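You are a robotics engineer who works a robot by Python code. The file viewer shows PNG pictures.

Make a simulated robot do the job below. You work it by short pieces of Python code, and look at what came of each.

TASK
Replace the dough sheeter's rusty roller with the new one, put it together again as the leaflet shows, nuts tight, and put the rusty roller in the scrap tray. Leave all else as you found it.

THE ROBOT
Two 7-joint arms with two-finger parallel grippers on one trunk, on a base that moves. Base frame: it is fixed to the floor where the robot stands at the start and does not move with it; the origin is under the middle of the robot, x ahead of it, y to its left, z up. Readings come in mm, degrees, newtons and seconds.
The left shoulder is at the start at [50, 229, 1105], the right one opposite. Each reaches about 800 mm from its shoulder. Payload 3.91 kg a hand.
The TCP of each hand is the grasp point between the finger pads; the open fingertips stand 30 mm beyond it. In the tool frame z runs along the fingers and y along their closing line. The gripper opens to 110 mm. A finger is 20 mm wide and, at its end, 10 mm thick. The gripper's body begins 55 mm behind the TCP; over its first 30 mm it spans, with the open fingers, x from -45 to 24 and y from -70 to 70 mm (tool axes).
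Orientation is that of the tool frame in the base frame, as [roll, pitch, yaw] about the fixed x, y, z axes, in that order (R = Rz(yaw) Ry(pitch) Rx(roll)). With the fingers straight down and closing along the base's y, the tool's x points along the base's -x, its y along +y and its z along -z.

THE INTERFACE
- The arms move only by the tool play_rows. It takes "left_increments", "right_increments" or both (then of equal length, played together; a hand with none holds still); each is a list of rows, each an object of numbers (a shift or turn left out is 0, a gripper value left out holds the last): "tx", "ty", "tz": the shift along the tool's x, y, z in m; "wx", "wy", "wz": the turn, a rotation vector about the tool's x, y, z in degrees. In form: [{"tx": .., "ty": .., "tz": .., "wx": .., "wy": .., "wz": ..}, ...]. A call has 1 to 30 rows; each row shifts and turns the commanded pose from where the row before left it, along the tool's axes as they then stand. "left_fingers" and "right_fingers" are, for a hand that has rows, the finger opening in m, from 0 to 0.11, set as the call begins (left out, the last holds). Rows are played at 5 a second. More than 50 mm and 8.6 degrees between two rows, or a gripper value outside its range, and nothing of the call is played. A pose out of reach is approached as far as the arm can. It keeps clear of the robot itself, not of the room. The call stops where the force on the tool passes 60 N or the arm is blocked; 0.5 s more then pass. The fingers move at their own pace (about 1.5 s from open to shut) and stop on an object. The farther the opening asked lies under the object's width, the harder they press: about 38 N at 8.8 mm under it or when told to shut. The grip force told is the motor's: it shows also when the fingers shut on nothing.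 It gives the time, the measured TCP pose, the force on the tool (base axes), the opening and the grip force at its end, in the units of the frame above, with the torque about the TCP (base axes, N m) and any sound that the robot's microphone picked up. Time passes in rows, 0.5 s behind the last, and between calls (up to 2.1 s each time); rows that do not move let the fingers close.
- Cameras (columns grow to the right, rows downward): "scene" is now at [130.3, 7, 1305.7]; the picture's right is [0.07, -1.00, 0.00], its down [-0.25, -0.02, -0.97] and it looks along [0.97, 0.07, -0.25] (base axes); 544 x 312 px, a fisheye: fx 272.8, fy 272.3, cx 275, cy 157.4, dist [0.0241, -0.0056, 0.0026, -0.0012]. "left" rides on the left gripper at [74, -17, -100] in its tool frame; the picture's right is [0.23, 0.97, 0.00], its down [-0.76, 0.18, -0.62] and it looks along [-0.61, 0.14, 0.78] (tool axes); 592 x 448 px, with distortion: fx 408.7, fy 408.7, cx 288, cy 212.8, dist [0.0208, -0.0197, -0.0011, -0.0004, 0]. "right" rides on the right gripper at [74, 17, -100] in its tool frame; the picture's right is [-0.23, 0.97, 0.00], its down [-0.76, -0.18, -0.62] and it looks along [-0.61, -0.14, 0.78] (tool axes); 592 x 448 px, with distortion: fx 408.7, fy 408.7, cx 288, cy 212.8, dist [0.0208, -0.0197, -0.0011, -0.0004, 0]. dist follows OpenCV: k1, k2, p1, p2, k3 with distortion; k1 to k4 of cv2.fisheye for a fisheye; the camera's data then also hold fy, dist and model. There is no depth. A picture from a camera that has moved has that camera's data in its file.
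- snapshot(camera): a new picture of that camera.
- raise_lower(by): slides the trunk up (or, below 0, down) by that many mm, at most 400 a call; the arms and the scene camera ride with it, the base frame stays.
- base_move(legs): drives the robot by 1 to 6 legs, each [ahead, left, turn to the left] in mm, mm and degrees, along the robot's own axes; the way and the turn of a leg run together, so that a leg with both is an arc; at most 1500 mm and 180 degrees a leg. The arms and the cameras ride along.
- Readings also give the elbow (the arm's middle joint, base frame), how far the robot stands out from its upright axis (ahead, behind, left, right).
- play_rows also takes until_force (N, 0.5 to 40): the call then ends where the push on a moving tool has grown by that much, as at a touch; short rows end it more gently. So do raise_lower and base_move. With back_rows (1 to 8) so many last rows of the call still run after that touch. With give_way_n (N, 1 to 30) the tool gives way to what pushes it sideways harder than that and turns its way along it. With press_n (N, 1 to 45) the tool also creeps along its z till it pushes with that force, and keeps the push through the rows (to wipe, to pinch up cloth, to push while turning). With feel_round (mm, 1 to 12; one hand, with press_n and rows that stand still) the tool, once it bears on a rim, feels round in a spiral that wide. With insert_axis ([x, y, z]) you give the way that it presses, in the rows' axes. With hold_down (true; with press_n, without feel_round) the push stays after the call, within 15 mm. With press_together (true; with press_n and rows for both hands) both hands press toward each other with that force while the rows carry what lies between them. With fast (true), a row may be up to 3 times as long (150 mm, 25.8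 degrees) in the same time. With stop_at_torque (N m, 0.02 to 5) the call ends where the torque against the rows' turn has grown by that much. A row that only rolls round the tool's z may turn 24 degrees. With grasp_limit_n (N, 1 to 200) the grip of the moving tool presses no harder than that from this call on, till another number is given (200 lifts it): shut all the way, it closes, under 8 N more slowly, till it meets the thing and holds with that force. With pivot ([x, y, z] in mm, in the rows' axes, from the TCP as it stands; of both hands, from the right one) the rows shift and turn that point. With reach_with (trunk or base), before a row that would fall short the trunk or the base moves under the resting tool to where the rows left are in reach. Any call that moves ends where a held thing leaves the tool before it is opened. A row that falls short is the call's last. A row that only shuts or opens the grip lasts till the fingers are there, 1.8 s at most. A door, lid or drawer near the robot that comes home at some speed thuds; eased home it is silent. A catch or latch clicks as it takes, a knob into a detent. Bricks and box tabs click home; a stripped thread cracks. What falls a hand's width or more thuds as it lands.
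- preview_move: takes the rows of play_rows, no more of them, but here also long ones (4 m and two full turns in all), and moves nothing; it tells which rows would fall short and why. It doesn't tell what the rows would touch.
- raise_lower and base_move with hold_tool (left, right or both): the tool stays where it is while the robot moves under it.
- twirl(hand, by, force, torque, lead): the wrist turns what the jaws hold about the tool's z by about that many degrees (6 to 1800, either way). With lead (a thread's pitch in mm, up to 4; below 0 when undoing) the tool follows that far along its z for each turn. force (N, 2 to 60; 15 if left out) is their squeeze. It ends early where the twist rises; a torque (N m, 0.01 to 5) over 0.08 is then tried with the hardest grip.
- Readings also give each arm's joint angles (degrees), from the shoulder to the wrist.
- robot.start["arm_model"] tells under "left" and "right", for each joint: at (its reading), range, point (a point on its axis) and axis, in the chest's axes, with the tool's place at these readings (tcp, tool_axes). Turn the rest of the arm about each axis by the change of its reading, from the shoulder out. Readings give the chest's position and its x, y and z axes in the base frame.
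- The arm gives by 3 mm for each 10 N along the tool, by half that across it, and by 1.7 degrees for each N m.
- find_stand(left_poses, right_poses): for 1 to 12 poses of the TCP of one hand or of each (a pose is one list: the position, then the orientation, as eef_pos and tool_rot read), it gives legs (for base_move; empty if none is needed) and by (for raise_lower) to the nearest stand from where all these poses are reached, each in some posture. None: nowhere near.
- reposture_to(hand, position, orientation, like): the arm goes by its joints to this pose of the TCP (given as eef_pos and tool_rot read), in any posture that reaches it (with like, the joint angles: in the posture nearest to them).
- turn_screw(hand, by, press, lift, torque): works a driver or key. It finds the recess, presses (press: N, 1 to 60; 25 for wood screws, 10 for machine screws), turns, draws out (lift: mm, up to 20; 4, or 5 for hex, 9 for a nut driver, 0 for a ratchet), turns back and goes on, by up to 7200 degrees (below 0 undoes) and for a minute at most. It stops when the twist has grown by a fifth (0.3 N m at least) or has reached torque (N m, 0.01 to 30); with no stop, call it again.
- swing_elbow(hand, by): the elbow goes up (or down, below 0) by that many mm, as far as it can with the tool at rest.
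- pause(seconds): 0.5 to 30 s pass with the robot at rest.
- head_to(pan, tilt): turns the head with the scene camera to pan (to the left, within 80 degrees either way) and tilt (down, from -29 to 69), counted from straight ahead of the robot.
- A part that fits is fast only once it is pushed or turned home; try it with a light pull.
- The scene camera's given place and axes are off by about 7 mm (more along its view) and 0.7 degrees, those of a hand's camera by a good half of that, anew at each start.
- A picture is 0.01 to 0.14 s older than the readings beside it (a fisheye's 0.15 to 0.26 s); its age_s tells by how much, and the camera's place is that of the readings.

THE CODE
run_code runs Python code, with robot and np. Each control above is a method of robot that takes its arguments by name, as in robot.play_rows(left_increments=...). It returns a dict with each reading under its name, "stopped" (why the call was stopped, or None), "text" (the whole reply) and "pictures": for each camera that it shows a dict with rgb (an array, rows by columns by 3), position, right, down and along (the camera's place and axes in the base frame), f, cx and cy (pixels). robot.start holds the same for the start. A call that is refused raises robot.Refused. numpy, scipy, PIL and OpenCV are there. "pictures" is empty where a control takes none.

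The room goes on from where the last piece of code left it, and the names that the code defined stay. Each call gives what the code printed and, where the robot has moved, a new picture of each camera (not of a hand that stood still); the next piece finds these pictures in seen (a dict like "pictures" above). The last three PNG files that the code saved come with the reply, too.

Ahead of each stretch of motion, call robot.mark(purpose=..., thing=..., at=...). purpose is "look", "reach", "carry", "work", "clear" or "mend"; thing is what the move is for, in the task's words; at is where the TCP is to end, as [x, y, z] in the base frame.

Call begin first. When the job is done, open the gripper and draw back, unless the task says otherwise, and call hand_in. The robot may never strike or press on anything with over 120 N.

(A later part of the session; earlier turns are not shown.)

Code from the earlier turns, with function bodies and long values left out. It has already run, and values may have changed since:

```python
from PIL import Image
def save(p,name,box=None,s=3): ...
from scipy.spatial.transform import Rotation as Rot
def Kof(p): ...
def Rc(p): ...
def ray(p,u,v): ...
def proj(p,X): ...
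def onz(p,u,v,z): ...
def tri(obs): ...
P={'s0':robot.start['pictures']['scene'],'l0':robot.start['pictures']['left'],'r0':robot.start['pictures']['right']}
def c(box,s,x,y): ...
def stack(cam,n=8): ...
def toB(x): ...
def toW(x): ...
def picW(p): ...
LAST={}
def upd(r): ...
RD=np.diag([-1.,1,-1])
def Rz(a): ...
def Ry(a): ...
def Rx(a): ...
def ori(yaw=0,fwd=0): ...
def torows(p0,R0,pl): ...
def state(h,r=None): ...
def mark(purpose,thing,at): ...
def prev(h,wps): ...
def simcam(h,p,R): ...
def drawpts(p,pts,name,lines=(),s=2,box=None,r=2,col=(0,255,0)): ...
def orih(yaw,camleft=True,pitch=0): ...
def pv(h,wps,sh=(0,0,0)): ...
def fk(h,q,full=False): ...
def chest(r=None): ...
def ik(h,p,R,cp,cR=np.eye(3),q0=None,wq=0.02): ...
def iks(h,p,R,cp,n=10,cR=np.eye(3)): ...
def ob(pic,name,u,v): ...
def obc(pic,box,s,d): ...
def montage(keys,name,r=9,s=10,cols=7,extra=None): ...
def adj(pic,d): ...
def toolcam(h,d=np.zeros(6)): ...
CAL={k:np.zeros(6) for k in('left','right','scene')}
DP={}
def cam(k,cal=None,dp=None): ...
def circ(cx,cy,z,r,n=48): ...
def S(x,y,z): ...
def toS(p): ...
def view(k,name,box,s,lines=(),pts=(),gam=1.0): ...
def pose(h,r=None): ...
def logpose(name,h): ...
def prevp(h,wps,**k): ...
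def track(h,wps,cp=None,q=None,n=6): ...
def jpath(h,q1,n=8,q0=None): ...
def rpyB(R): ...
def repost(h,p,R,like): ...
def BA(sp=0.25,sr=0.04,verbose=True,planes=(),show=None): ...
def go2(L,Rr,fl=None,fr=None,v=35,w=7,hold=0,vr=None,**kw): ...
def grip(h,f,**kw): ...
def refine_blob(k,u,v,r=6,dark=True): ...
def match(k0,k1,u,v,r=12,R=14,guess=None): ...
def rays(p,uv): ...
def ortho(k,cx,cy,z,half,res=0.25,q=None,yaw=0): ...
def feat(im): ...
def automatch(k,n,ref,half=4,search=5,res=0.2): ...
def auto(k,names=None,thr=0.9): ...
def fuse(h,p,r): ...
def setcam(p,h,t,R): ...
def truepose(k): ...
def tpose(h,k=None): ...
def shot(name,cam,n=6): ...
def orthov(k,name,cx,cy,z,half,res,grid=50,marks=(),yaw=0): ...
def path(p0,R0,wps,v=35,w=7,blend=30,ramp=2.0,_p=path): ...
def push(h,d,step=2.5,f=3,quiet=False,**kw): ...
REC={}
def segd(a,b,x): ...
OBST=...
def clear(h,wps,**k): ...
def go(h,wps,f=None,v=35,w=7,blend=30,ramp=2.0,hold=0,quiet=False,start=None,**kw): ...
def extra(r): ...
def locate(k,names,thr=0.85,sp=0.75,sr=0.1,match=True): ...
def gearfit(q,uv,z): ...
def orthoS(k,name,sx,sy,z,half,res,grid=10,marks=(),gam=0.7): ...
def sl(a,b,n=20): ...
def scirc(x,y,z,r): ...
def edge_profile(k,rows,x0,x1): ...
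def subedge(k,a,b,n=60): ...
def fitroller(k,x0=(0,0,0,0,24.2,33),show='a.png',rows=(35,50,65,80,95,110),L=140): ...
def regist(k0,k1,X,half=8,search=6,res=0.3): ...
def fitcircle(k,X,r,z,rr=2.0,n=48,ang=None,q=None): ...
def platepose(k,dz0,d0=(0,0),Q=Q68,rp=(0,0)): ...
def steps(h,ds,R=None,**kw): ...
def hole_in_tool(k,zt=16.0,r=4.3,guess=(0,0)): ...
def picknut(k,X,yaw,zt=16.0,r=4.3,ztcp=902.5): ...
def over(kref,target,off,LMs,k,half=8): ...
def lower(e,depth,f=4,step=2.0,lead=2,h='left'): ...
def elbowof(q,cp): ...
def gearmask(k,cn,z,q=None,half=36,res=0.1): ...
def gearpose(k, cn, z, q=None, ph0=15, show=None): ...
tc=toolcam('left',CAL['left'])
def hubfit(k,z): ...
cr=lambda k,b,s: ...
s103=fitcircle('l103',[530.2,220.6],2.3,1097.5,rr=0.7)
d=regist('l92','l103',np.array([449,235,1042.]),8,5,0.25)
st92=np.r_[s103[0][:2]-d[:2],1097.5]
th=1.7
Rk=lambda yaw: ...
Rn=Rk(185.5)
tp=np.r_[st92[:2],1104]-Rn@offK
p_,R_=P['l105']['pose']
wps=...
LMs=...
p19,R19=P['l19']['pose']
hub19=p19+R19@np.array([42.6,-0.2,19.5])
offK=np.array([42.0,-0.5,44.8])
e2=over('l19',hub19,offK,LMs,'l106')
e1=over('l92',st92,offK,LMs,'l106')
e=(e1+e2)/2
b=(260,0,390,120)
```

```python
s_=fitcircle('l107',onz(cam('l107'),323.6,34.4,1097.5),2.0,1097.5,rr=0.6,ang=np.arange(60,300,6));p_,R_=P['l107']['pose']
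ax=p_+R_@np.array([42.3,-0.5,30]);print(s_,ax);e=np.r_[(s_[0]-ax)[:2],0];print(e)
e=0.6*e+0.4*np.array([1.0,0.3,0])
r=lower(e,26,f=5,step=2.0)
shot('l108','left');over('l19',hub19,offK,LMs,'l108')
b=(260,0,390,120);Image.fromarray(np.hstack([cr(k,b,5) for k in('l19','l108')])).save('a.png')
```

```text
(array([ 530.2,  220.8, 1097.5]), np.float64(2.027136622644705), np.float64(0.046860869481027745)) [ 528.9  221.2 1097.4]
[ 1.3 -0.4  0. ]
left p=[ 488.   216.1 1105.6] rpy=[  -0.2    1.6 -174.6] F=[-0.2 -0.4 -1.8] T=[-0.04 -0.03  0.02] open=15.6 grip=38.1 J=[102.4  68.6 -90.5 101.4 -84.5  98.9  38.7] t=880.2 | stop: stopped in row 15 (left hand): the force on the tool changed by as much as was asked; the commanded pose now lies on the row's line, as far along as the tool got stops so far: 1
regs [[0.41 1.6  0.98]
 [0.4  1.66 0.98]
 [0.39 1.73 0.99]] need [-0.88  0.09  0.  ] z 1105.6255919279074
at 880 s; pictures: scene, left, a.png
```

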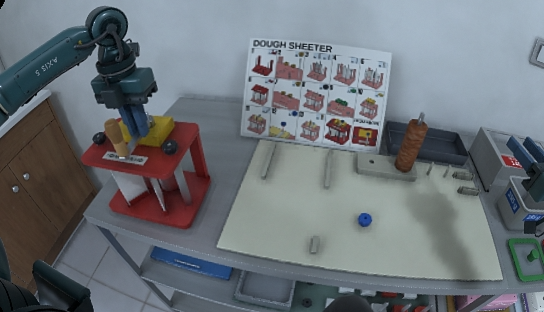

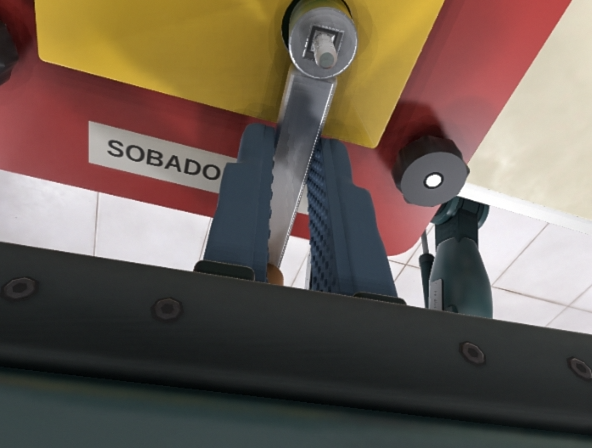

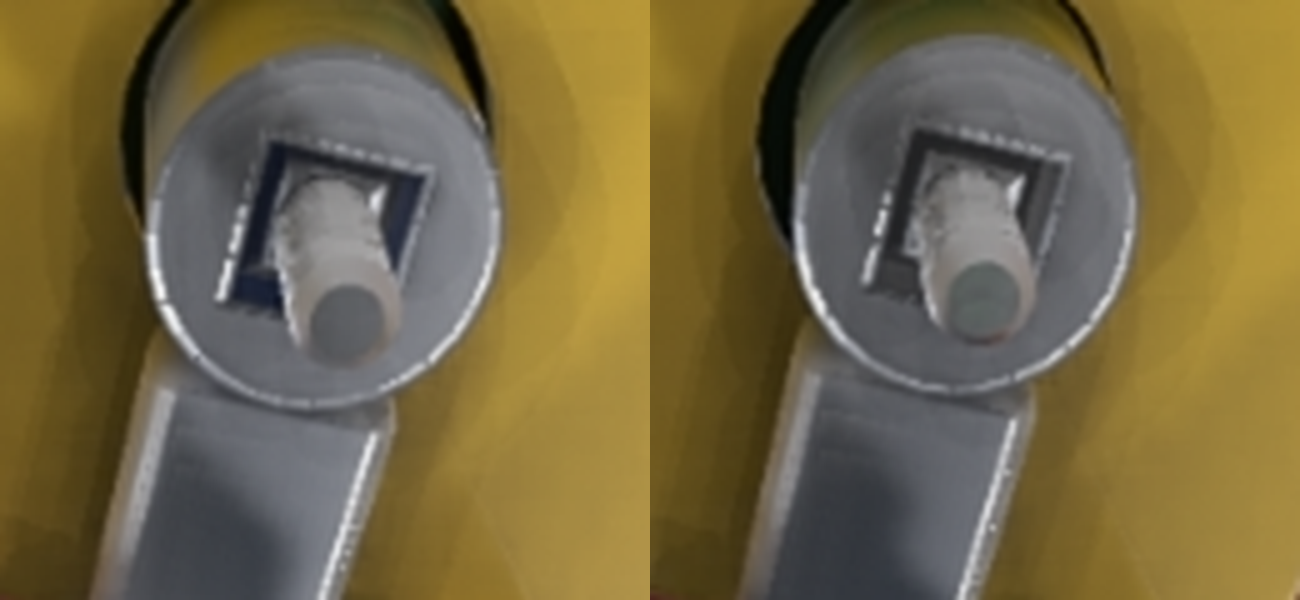

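```python
p_,R_=P['l108']['pose']
mark('clear','crank',p_+[3,0,60])
grip('left',44)
OBST['grip']=np.array([425.5,211,1148.])
BP=REC['blue_park'][0].copy()
wps=[(p_+[3,0,70],ori(185)),(np.array([505,110,1190.]),ori(170)),(np.array([528,-190,1110.]),ori(115)),(BP+[0,0,100],ori(100)),(BP+[0,0,24],ori(100))]
clear('left',wps+[(BP,ori(100))]);prevp('left',wps+[(BP,ori(100))])
print(toW(np.array(LAST['left_elbow'])))
shot('l109','left');Image.fromarray(np.hstack([cr(k,b,5) for k in('l19','l109')])).save('a.png')
for k,p in P.items():
    if p.get('cam')=='left' and 'pose' in p and k[1:].isdigit() and 8<int(k[1:])<19: print(k,p['pose'][0],Rot.from_matrix(p['pose'][1]@RD.T).as_euler('xyz',degrees=True),p['q'],p['chest'][0])
```

```text
left p=[ 488.   216.1 1105.6] rpy=[  -0.2    1.6 -174.6] F=[-0.1 -0.3 -1.2] T=[ 0.03 -0.01  0.  ] open=44.3 grip=0.0 J=[102.4  68.6 -90.5 101.4 -84.5  98.8  38.7] t=880.9 | stop: None | stops so far: 1
clear {'stud': 234, 'nutR': 205, 'plateFR': 182, 'plateBR': 254, 'nutL': 266, 'grip': 166} err 0.0 [  83.5  -10.1 -106.    55.5  -86.9   74.2  -14. ]
23 every row is in reach
[ 225.   359.8 1239.7]
l10 [ 531.2  223.5 1116.9] [-0.   0.  91.3] [116.3, 43.3, -109.9, 93.9, -71.4, 87.6, -41.6] [  45.     1.7 1212.2]
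l11 [ 529.9  220.9 1114.9] [-0.1  0.1 91.9] [116.3, 43.3, -109.8, 94.3, -71.3, 87.5, -40.7] [  45.2    1.8 1212.1]
l12 [ 530.9  219.7 1118.7] [ -0.3   0.3 -88.6] [100.6, 44.6, -87.4, 93.6, -81.8, 99.9, 141.4] [  45.3    1.8 1212.1]
l13 [ 531.9  220.4 1127.2] [ -0.5  -0.3 -78.9] [95.7, 44.0, -78.9, 92.6, -84.5, 104.8, 151.1] [  44.8    0.6 1210.2]
l14 [ 532.5  219.5 1169. ] [ -0.5  -0.3 -78.9] [108.0, 42.7, -88.9, 89.1, -76.1, 103.4, 149.5] [  44.6    0.5 1210. ]
l15 [ 531.4   71.1 1170.2] [ -0.5  -0.4 -79. ] [108.0, 42.8, -88.9, 89.1, -76.1, 103.4, 149.5] [  45.  -147.  1210.2]
l16 [ 530.  -250.8  909.9] [-0.2 -0.3 99.8] [79.8, -9.5, -97.1, 55.1, -95.5, 80.1, -14.1] [  44.2 -148.6 1210.7]
l17 [ 530.9 -249.8  903.3] [-0.1 -0.3 99.9] [79.1, -9.5, -97.5, 54.8, -95.8, 79.5, -14.1] [  44.2 -148.6 1210.6]
l18 [ 484.6  219.2 1131.6] [  -0.    -0.3 -177.3] [99.9, 67.2, -82.5, 98.5, -83.4, 106.0, 35.5] [  43.5 -148.3 1212.2]
at 881 s; pictures: scene, left, a.png
```

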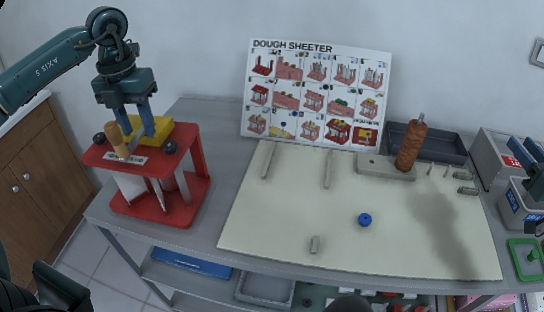

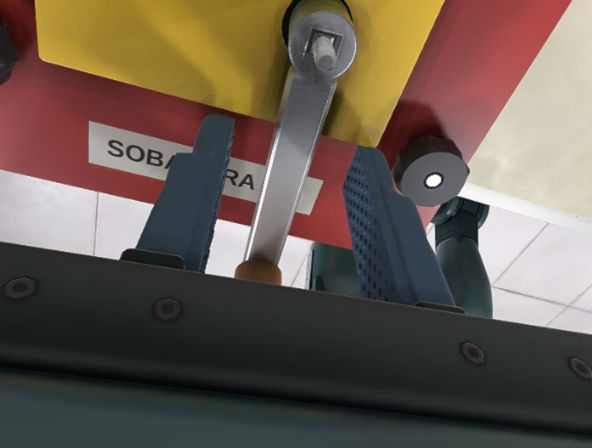

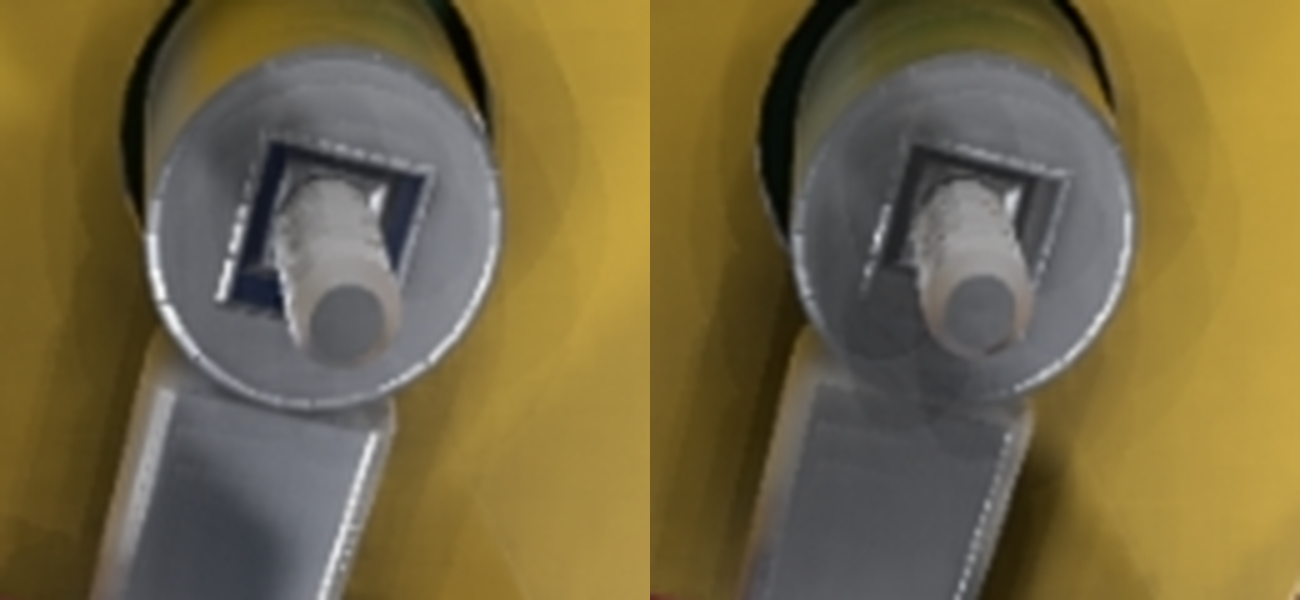

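```python
mark('reach','blue nut',BP)
go('left',wps)
shot('l110','left');X=fitcircle('l110',BP,3.3,886,rr=2.0);print(X,P['l110']['pose'][0])
orthov('l110','a.png',X[0][0],X[0][1],886,25,0.06,grid=10,marks=[circ(X[0][0],X[0][1],886,X[1])])
Image.fromarray(np.hstack([P['l17']['rgb'],P['l13']['rgb']])).save('b.png')
```

```text
left p=[ 532.2 -249.7  928.6] rpy=[ 0.2  0.3 99.9] F=[ 0.4 -0.2  0.4] T=[-0.01  0.02 -0.01] open=44.3 grip=0.0 J=[ 83.2  -8.4 -99.   57.6 -91.2  79.3 -13.4] t=885.8 | stop: None | stops so far: 1
(array([ 530.6, -249.2,  886. ]), np.float64(3.2999820230386656), np.float64(0.024004718300145056)) [ 532.2 -249.7  928.6]
at 886 s; pictures: scene, left, a.png, b.png
```

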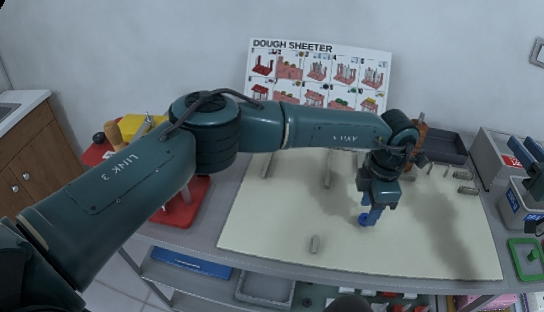

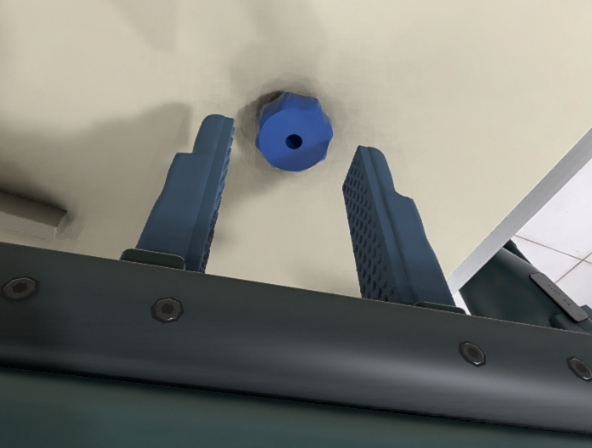

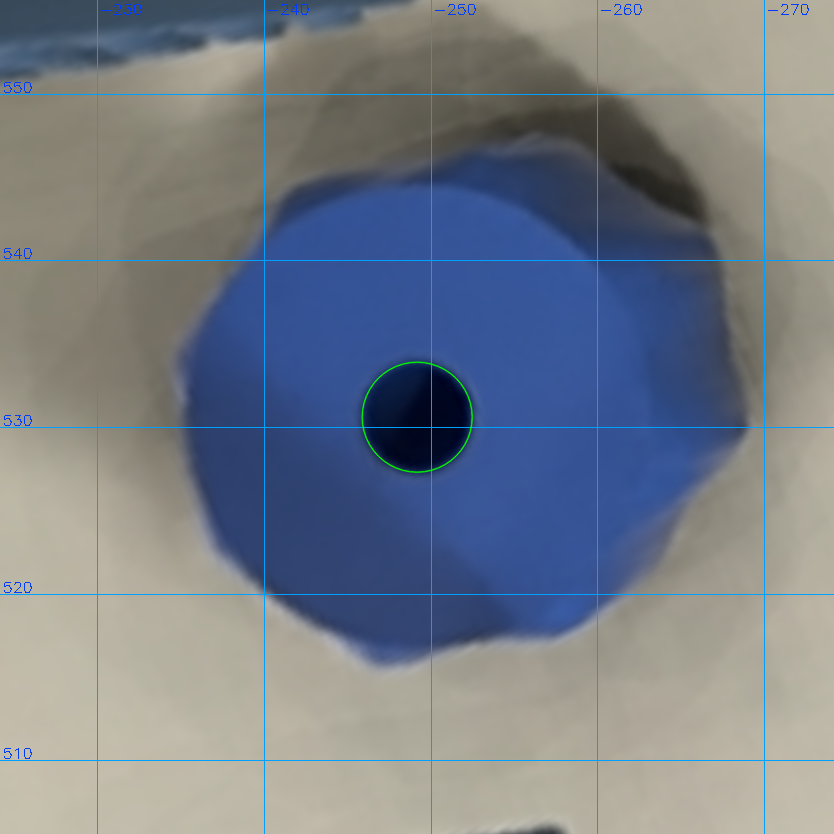

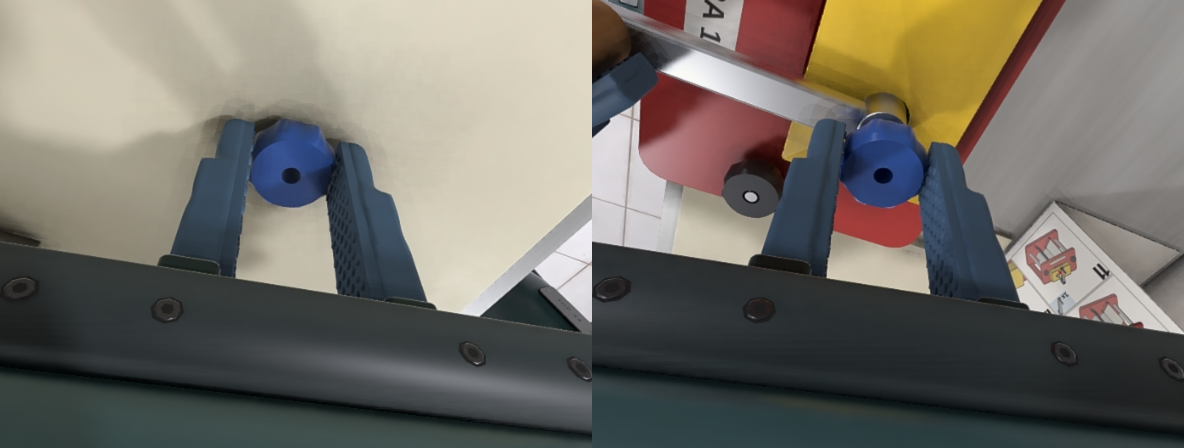

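```python
hB=picknut('l110',X[0],100,zt=16.5,r=3.3,ztcp=902.5)
# wooden grip's present place, from the last close pictures
print(fitcircle('l109',(425.5,211),10.5,1083,rr=2.5,ang=np.arange(-50,50,4)),fitcircle('l19',(425.5,211),10.5,1083,rr=2.5,ang=np.arange(-50,0,4)))
orthov('l109','a.png',480,215,1083,(70,30),0.15,grid=10)
G=np.array([425.3,210.5,1102.])
cp=chest()[0];q0=LAST['right_joint angles']
for yaw in (50,60,70):
    Rg=ori(yaw,90);Gt=G-15*Rg[:,2]
    wr=[(np.array([480,-360,1130.]),ori(20,90)),(np.array([440,-80,1110.]),ori(yaw-5,90)),(Gt-70*Rg[:,2],Rg),(Gt,Rg)]
    print(yaw);clear('right',wr)
```

```text
left p=[ 528.2 -248.8  905.4] rpy=[-0.2 -0.3 99.8] F=[ 1.  -0.1 -0.1] T=[-0.01 -0.03  0.  ] open=44.3 grip=0.0 J=[  80.8   -9.  -100.9   56.5  -92.8   77.3  -13.2] t=887.1 | stop: None | stops so far: 1
offset in tool [ 0.1 -1.  17.9] 3.3322299471578924
left p=[ 528.3 -248.8  905.4] rpy=[-0.2 -0.3 99.8] F=[ 0.6 -0.3 -0.1] T=[-0.01  0.02  0.01] open=29.8 grip=36.6 J=[  80.8   -9.  -100.9   56.5  -92.8   77.3  -13.2] t=888.9 | stop: None | stops so far: 1
held (array([ 0.1,  0.2, 17.9]), np.float64(3.33238779778832), np.float64(0.029917965398032376)) 29.8
(array([ 433.5,  211. , 1083. ]), np.float64(7.82124156943718), np.float64(0.1178531942406238)) (array([ 429.9,  211.8, 1083. ]), np.float64(10.833949750872655), np.float64(0.05060749332104031))
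50
clear {'stud': 289, 'nutR': 221, 'plateFR': 159, 'plateBR': 297, 'nutL': 344, 'grip': 210} err 3.7 [ 58.8 -22.4 -88.6  81.4 -24.2 -51.6  79.5]
60
clear {'stud': 279, 'nutR': 207, 'plateFR': 149, 'plateBR': 276, 'nutL': 347, 'grip': 210} err 1.6 [ 62.5 -17.8 -88.8  83.  -20.  -39.4  80.6]
70
clear {'stud': 267, 'nutR': 192, 'plateFR': 142, 'plateBR': 253, 'nutL': 348, 'grip': 210} err 0.1 [ 66.4 -14.4 -89.6  81.8 -17.6 -25.7  83.5]
at 889 s; pictures: scene, left, a.png
```

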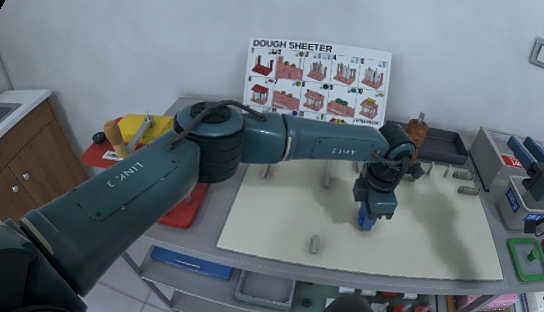

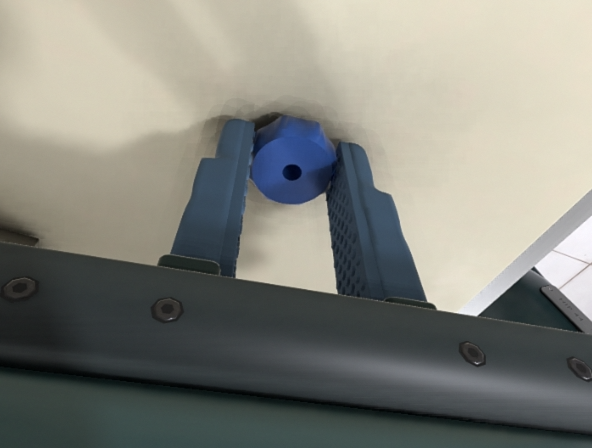

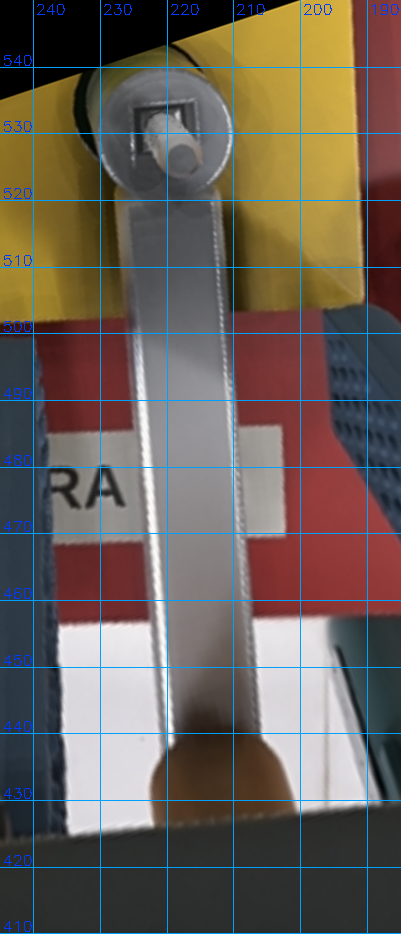

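```python
p_,R_=pose('left');offB=np.array([0.1,0.2,35.0]);ST=np.array([530.2,220.8,1097.5]);Rn=ori(280)
wps=[(p_+[0,0,130],ori(135)),(np.array([532,-90,1150.]),ori(190)),(np.array([534,120,1190.]),ori(255)),(np.r_[ST[:2],1180],Rn),(np.r_[ST[:2],1168],Rn)]
if clear('left',wps,w=8.2)>78 and prevp('left',wps,w=8.2):
    mark('carry','blue nut',np.r_[ST[:2],1124])
    go('left',wps,w=8.2)
    shot('l111','left');print(P['l111']['pose'][0],hole_in_tool('l111',17.9,3.3))
    view('l111','a.png',(170,0,420,220),4,lines=[circ(ST[0],ST[1],1097.5,2),circ(ST[0],ST[1],1083,10.2)])
    for yaw in (50,60,70):
        Rg=ori(yaw,90);Gt=G-15*Rg[:,2]
        wr=[(np.array([480,-360,1130.]),ori(20,90)),(np.array([430,-80,1110.]),ori(yaw-5,90)),(Gt-70*Rg[:,2],Rg),(Gt,Rg)]
        print(yaw);prevp('right',wr)
```

```text
clear {'stud': 240, 'nutR': 199, 'plateFR': 178, 'plateBR': 250, 'nutL': 288, 'grip': 154} err 0.0 [ 120.    57.6 -106.9   84.2  -75.2  100.3  125.6]
25 every row is in reach
left p=[ 528.9  219.8 1163.9] rpy=[  0.   -0.  -79.6] F=[-0.1  0.6 -0.7] T=[0. 0. 0.] open=29.8 grip=36.7 J=[109.9  59.1 -92.6  85.3 -80.8 105.2 127.8] t=894.4 | stop: None | stops so far: 1
[ 528.9  219.8 1163.9] (array([ 0. ,  0.2, 17.9]), np.float64(3.337809714474182), np.float64(0.03970635045284343))
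50
24 right hand would fall short: row 7, 9 (row 7: joint 4 at its end (1 is at the shoulder); short by 24.0 mm and 2.0 degrees; another posture of the arm reaches the last pose; with reach_with the robot looks for a place from which the rows are in reach)
60
24 right hand would fall short: row 7 (row 7: joint 4 at its end (1 is at the shoulder); short by 12.0 mm and 1.0 degrees; another posture of the arm reaches the last pose; with reach_with the robot looks for a place from which the rows are in reach)
70
24 every row is in reach
at 894 s; pictures: scene, left, a.png
```

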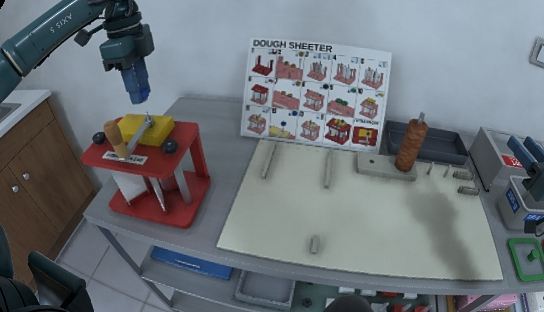

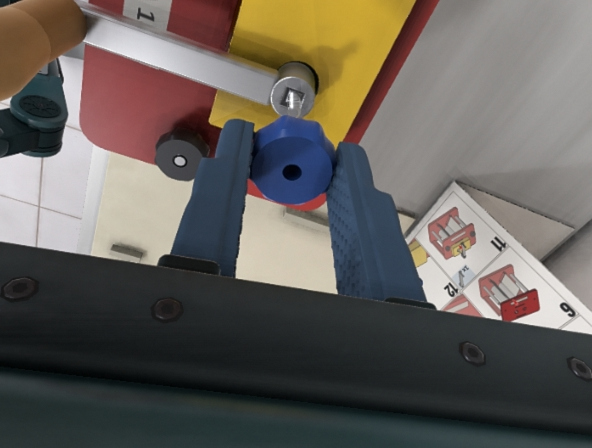

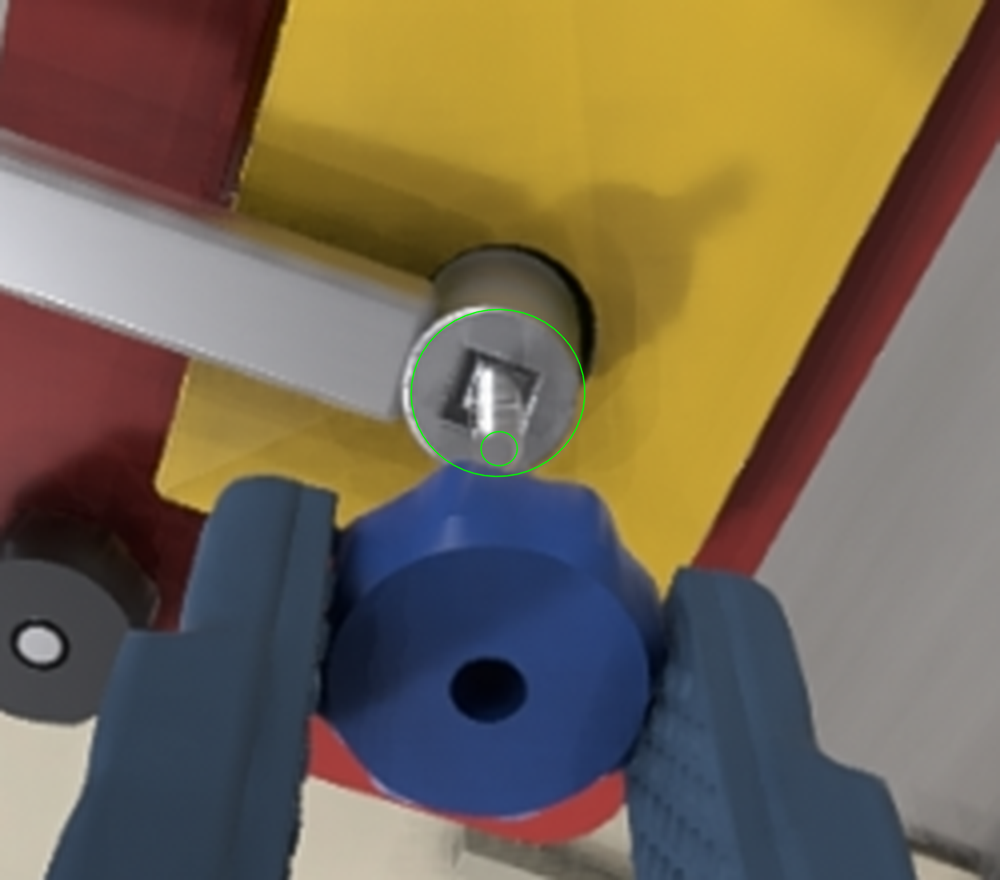

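```python
Rg=ori(58,90);G=np.array([424.5,211.3,1100.]);Gt=G-15*Rg[:,2]
wr=[(np.array([525,-360,1130.]),ori(32,90)),(np.array([440,-80,1110.]),ori(55,90)),(Gt-110*Rg[:,2],Rg),(Gt-60*Rg[:,2],Rg)]
if prevp('right',wr+[(Gt,Rg)]):
    mark('reach','crank grip',Gt)
    go('right',wr,f=46)
    shot('r112','right');shot('l112','left')
    view('r112','a.png',(100,0,500,300),3,lines=[circ(G[0],G[1],z,10.5) for z in (1079,1100,1113)]+[circ(G[0],G[1],1148,8)])
    view('l112','b.png',(0,0,200,150),5,lines=[circ(G[0],G[1],z,10.5) for z in (1079,1100,1113)]+[circ(G[0],G[1],1148,8)])
```

```text
24 every row is in reach
right p=[ 382.4  147.6 1100.8] rpy=[154.6 -89.8 -96.5] F=[-0.1 -1.   0.9] T=[ 0.   -0.04  0.02] open=46.1 grip=0.1 J=[ 62.4 -10.7 -92.9  99.2 -21.4 -51.1  81.9] t=899.5 | stop: None | stops so far: 1
at 899 s; pictures: scene, right, a.png, b.png
```

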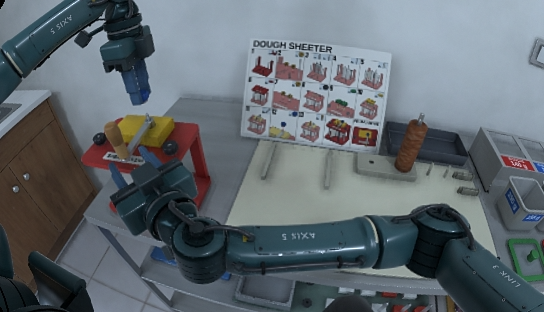

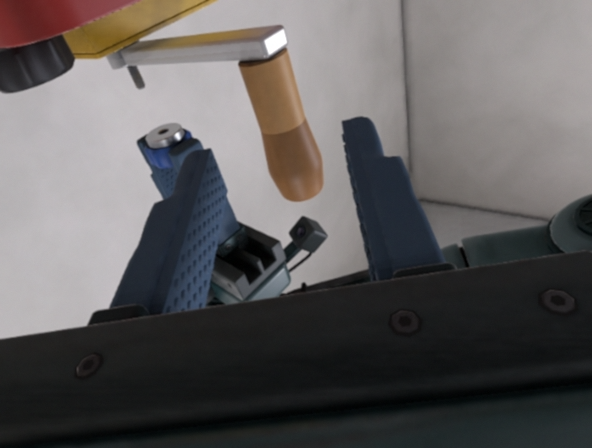

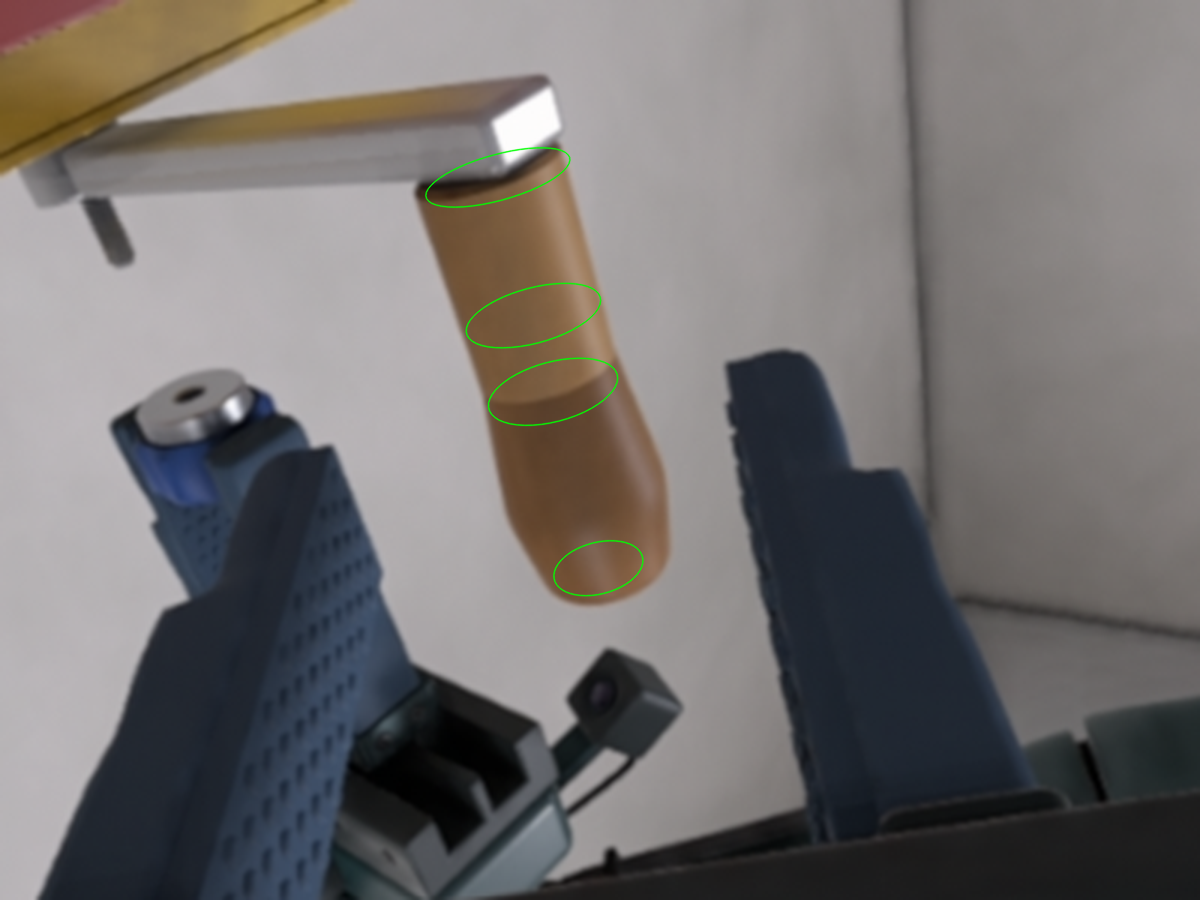

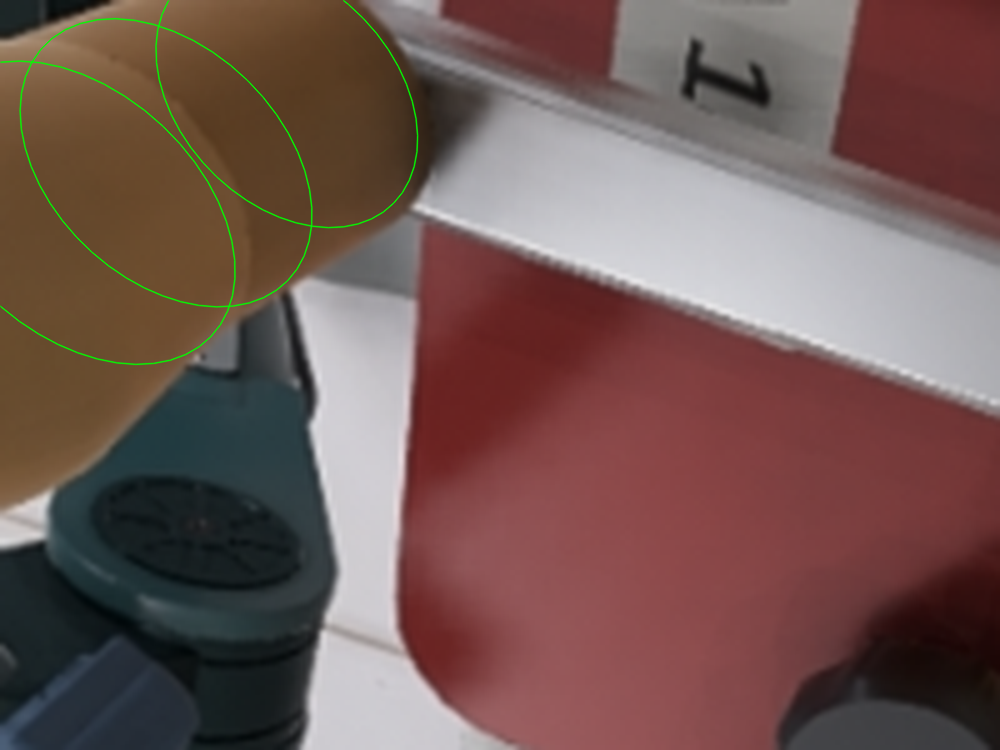

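```python
G=np.array([425.0,211.6,1098.]);Gt=G-9*Rg[:,2]
go('right',[(Gt,Rg)],v=20,start=P['r112']['pose'])
shot('r113','right');p_,R_=P['r113']['pose']
tr=toolcam('right',CAL['right'])
view('r113','a.png',(150,50,450,300),3,lines=[circ(G[0],G[1],z,10.5) for z in (1079,1100,1111)]+[[p_+R_@[x,0,9] for x in(-30,30)]])
print(R_.T@(G-p_))
```

```text
right p=[ 421.8  203.7 1098. ] rpy=[-55.  -89.8 113.1] F=[-0.1  0.6  0.1] T=[ 0.01 -0.02  0.  ] open=46.1 grip=0.2 J=[ 63.8 -19.6 -91.   80.4 -21.3 -41.3  84.2] t=901.2 | stop: None | stops so far: 1
[-0.   1.5  8.3]
at 901 s; pictures: scene, right, a.png
```

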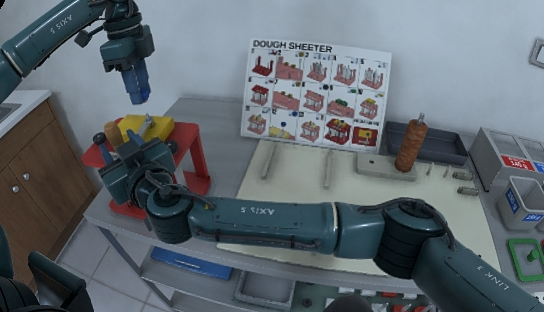

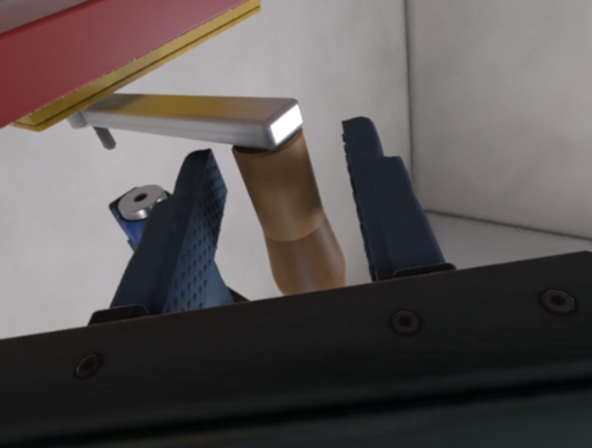

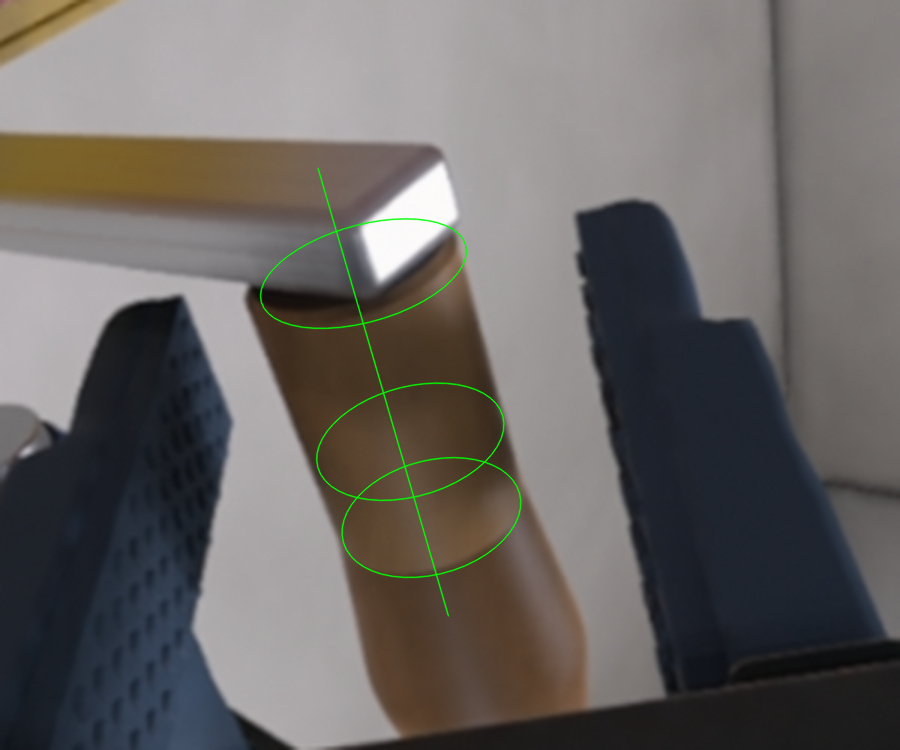

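```python
mark('work','crank grip',Gt)
go('right',[p_+R_@[0,1.0,0]],f=21.5,hold=4,start=(p_,R_))
shot('l114','left');print(P['l114']['pose'][0])
view('l114','a.png',(270,70,320,125),16,lines=[circ(ST[0],ST[1],1097.5,2.0),circ(ST[0],ST[1],1096.5,3.0),circ(ST[0],ST[1],1083,3.0)])
print(fitcircle('l114',(488.5,150.5),3.05,1060.3,rr=0.8),fitcircle('l109',(488.5,150.5),3.05,1060.3,rr=0.8),fitcircle('l109',ST,2.0,1097.5,rr=0.6))
```

```text
right p=[ 420.7  204.1 1097.7] rpy=[-65.2 -89.6 123.3] F=[-0.6 -0.6  0.5] T=[-0.02 -0.04  0.04] open=21.9 grip=3.4 J=[ 63.8 -19.7 -91.   80.4 -21.4 -41.3  84.1] t=902.3 | stop: None | stops so far: 1
[ 528.9  219.9 1163.5]
(array([ 488.2,  150.4, 1060.3]), np.float64(3.0765248571862465), np.float64(0.08908793550402838)) (array([ 488.4,  150.8, 1060.3]), np.float64(3.1327388796017255), np.float64(0.09184155634724833)) (array([ 529.6,  220.4, 1097.5]), np.float64(2.2171882210752734), np.float64(0.09157322018879423))
at 902 s; pictures: scene, right, a.png
```

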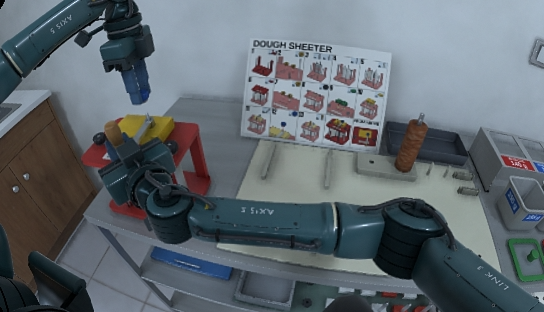

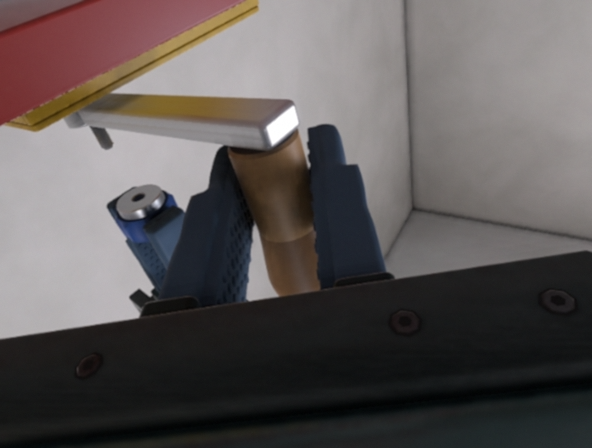

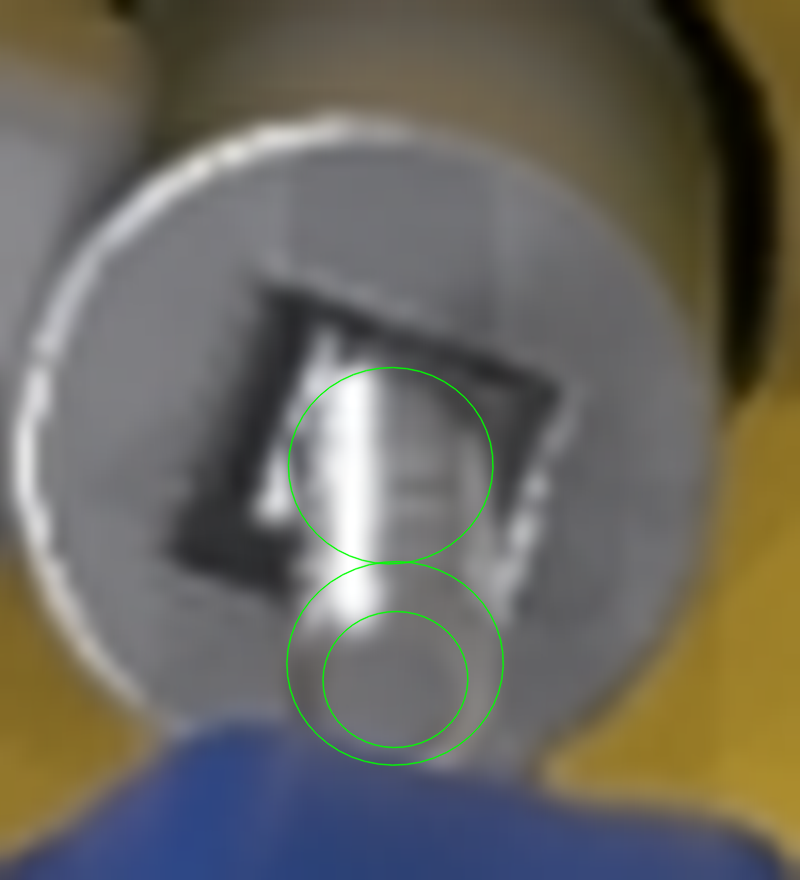

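```python
ST=np.array([530.05,220.6,1097.5]);tp=np.r_[ST[:2],1135.5]-np.r_[(Rn@offB)[:2],0]
mark('carry','blue nut',np.r_[ST[:2],1124])
go('left',[(tp,Rn)],v=12,start=P['l114']['pose'])
shot('l115','left')
LMs=[np.array([488.4,150.6,1060.3]),np.array([497,183,1066.2]),np.array([432,131,1042.])]
print([regist('l114','l115',X,8,5,0.25) for X in LMs]);e=over('l114',ST,offB,LMs,'l115')
shot('r115','right');view('r115','a.png',(60,100,200,240),6)
```

```text
left p=[ 530.5  220.3 1138.3] rpy=[  0.1  -0.1 -79.6] F=[ 0.2  0.6 -0.6] T=[-0.01 -0.    0.01] open=29.8 grip=35.8 J=[107.   60.2 -93.3  86.9 -82.1 101.8 127.8] t=903.6 | stop: None | stops so far: 1
[array([-0.1, -0.8,  1. ]), array([-0.2, -0.6,  0.9]), array([ 1. , -1.5,  1. ])]
regs [[-0.08 -0.76  0.99]
 [-0.16 -0.62  0.94]
 [ 0.96 -1.53  0.96]] need [-0.41 -0.81  0.  ] z 1138.3308474079918
at 904 s; pictures: scene, left, a.png
```

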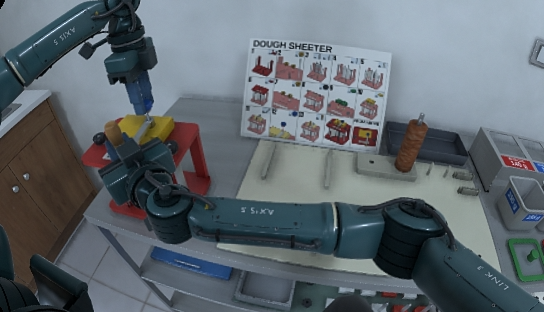

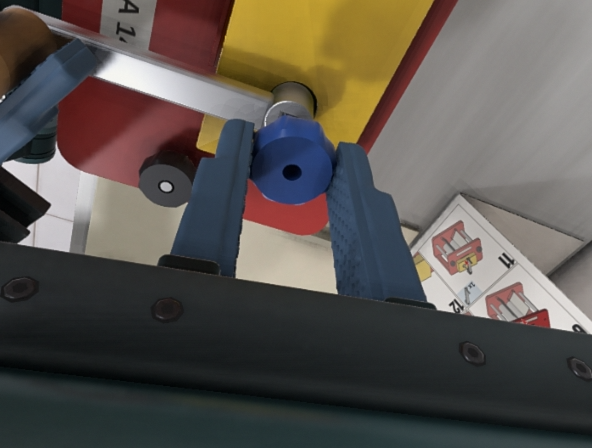

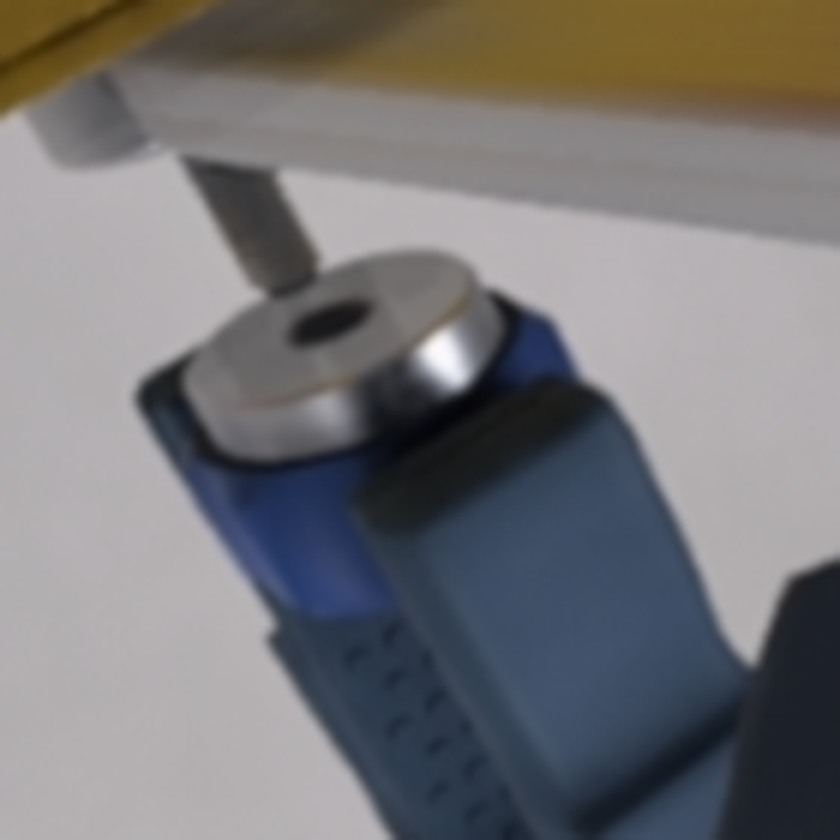

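```python
q=cam('r115');C=q['position']
def az(u,v):
    X=onz(q,u,v,1100.);d=X-C;return np.degrees(np.arctan2(d[1],d[0])),np.degrees(np.arctan2(d[2],np.hypot(d[0],d[1])))
px=lambda x,y:(60+(x+0.5)/6-0.5,100+(y+0.5)/6-0.5)
for n,(x,y) in dict(stud_low=(233,168),stud_mid=(262,228),stud_hi=(285,272),hole=(328,322),washer=(331,330)).items(): print(n,az(*px(x,y)))
print(C,np.degrees(np.arctan2(*(ST-C)[[1,0]])),np.linalg.norm((ST-C)[:2]))
p_,R_=P['l115']['pose'];hb=p_+R_@offB;print(hb,np.degrees(np.arctan2(*(hb-C)[[1,0]])))
view('r115','a.png',(70,110,170,210),9,lines=[[np.r_[ST[:2],z] for z in(1083,1110)],circ(hb[0],hb[1],hb[2],3.3),circ(hb[0],hb[1],hb[2],13),circ(ST[0],ST[1],1096.5,3)])
view('l115','b.png',(240,60,350,215),7,lines=[circ(ST[0]-0.1,ST[1]-0.7,1083,10.2)])
```

```text
stud_low (np.float64(27.269143648459533), np.float64(17.854545985808798))
stud_mid (np.float64(27.18847345803803), np.float64(19.154748946102426))
stud_hi (np.float64(27.160036030973732), np.float64(20.13537493420783))
hole (np.float64(27.447444675493625), np.float64(21.399527198718776))
washer (np.float64(27.4201796254855), np.float64(21.57255658004436))
[ 351.4  128.3 1023.2] 27.333335526260704 201.0707397750268
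[ 530.7  220.4 1103.3] 27.20896597550078
at 904 s; pictures: a.png, b.png
```

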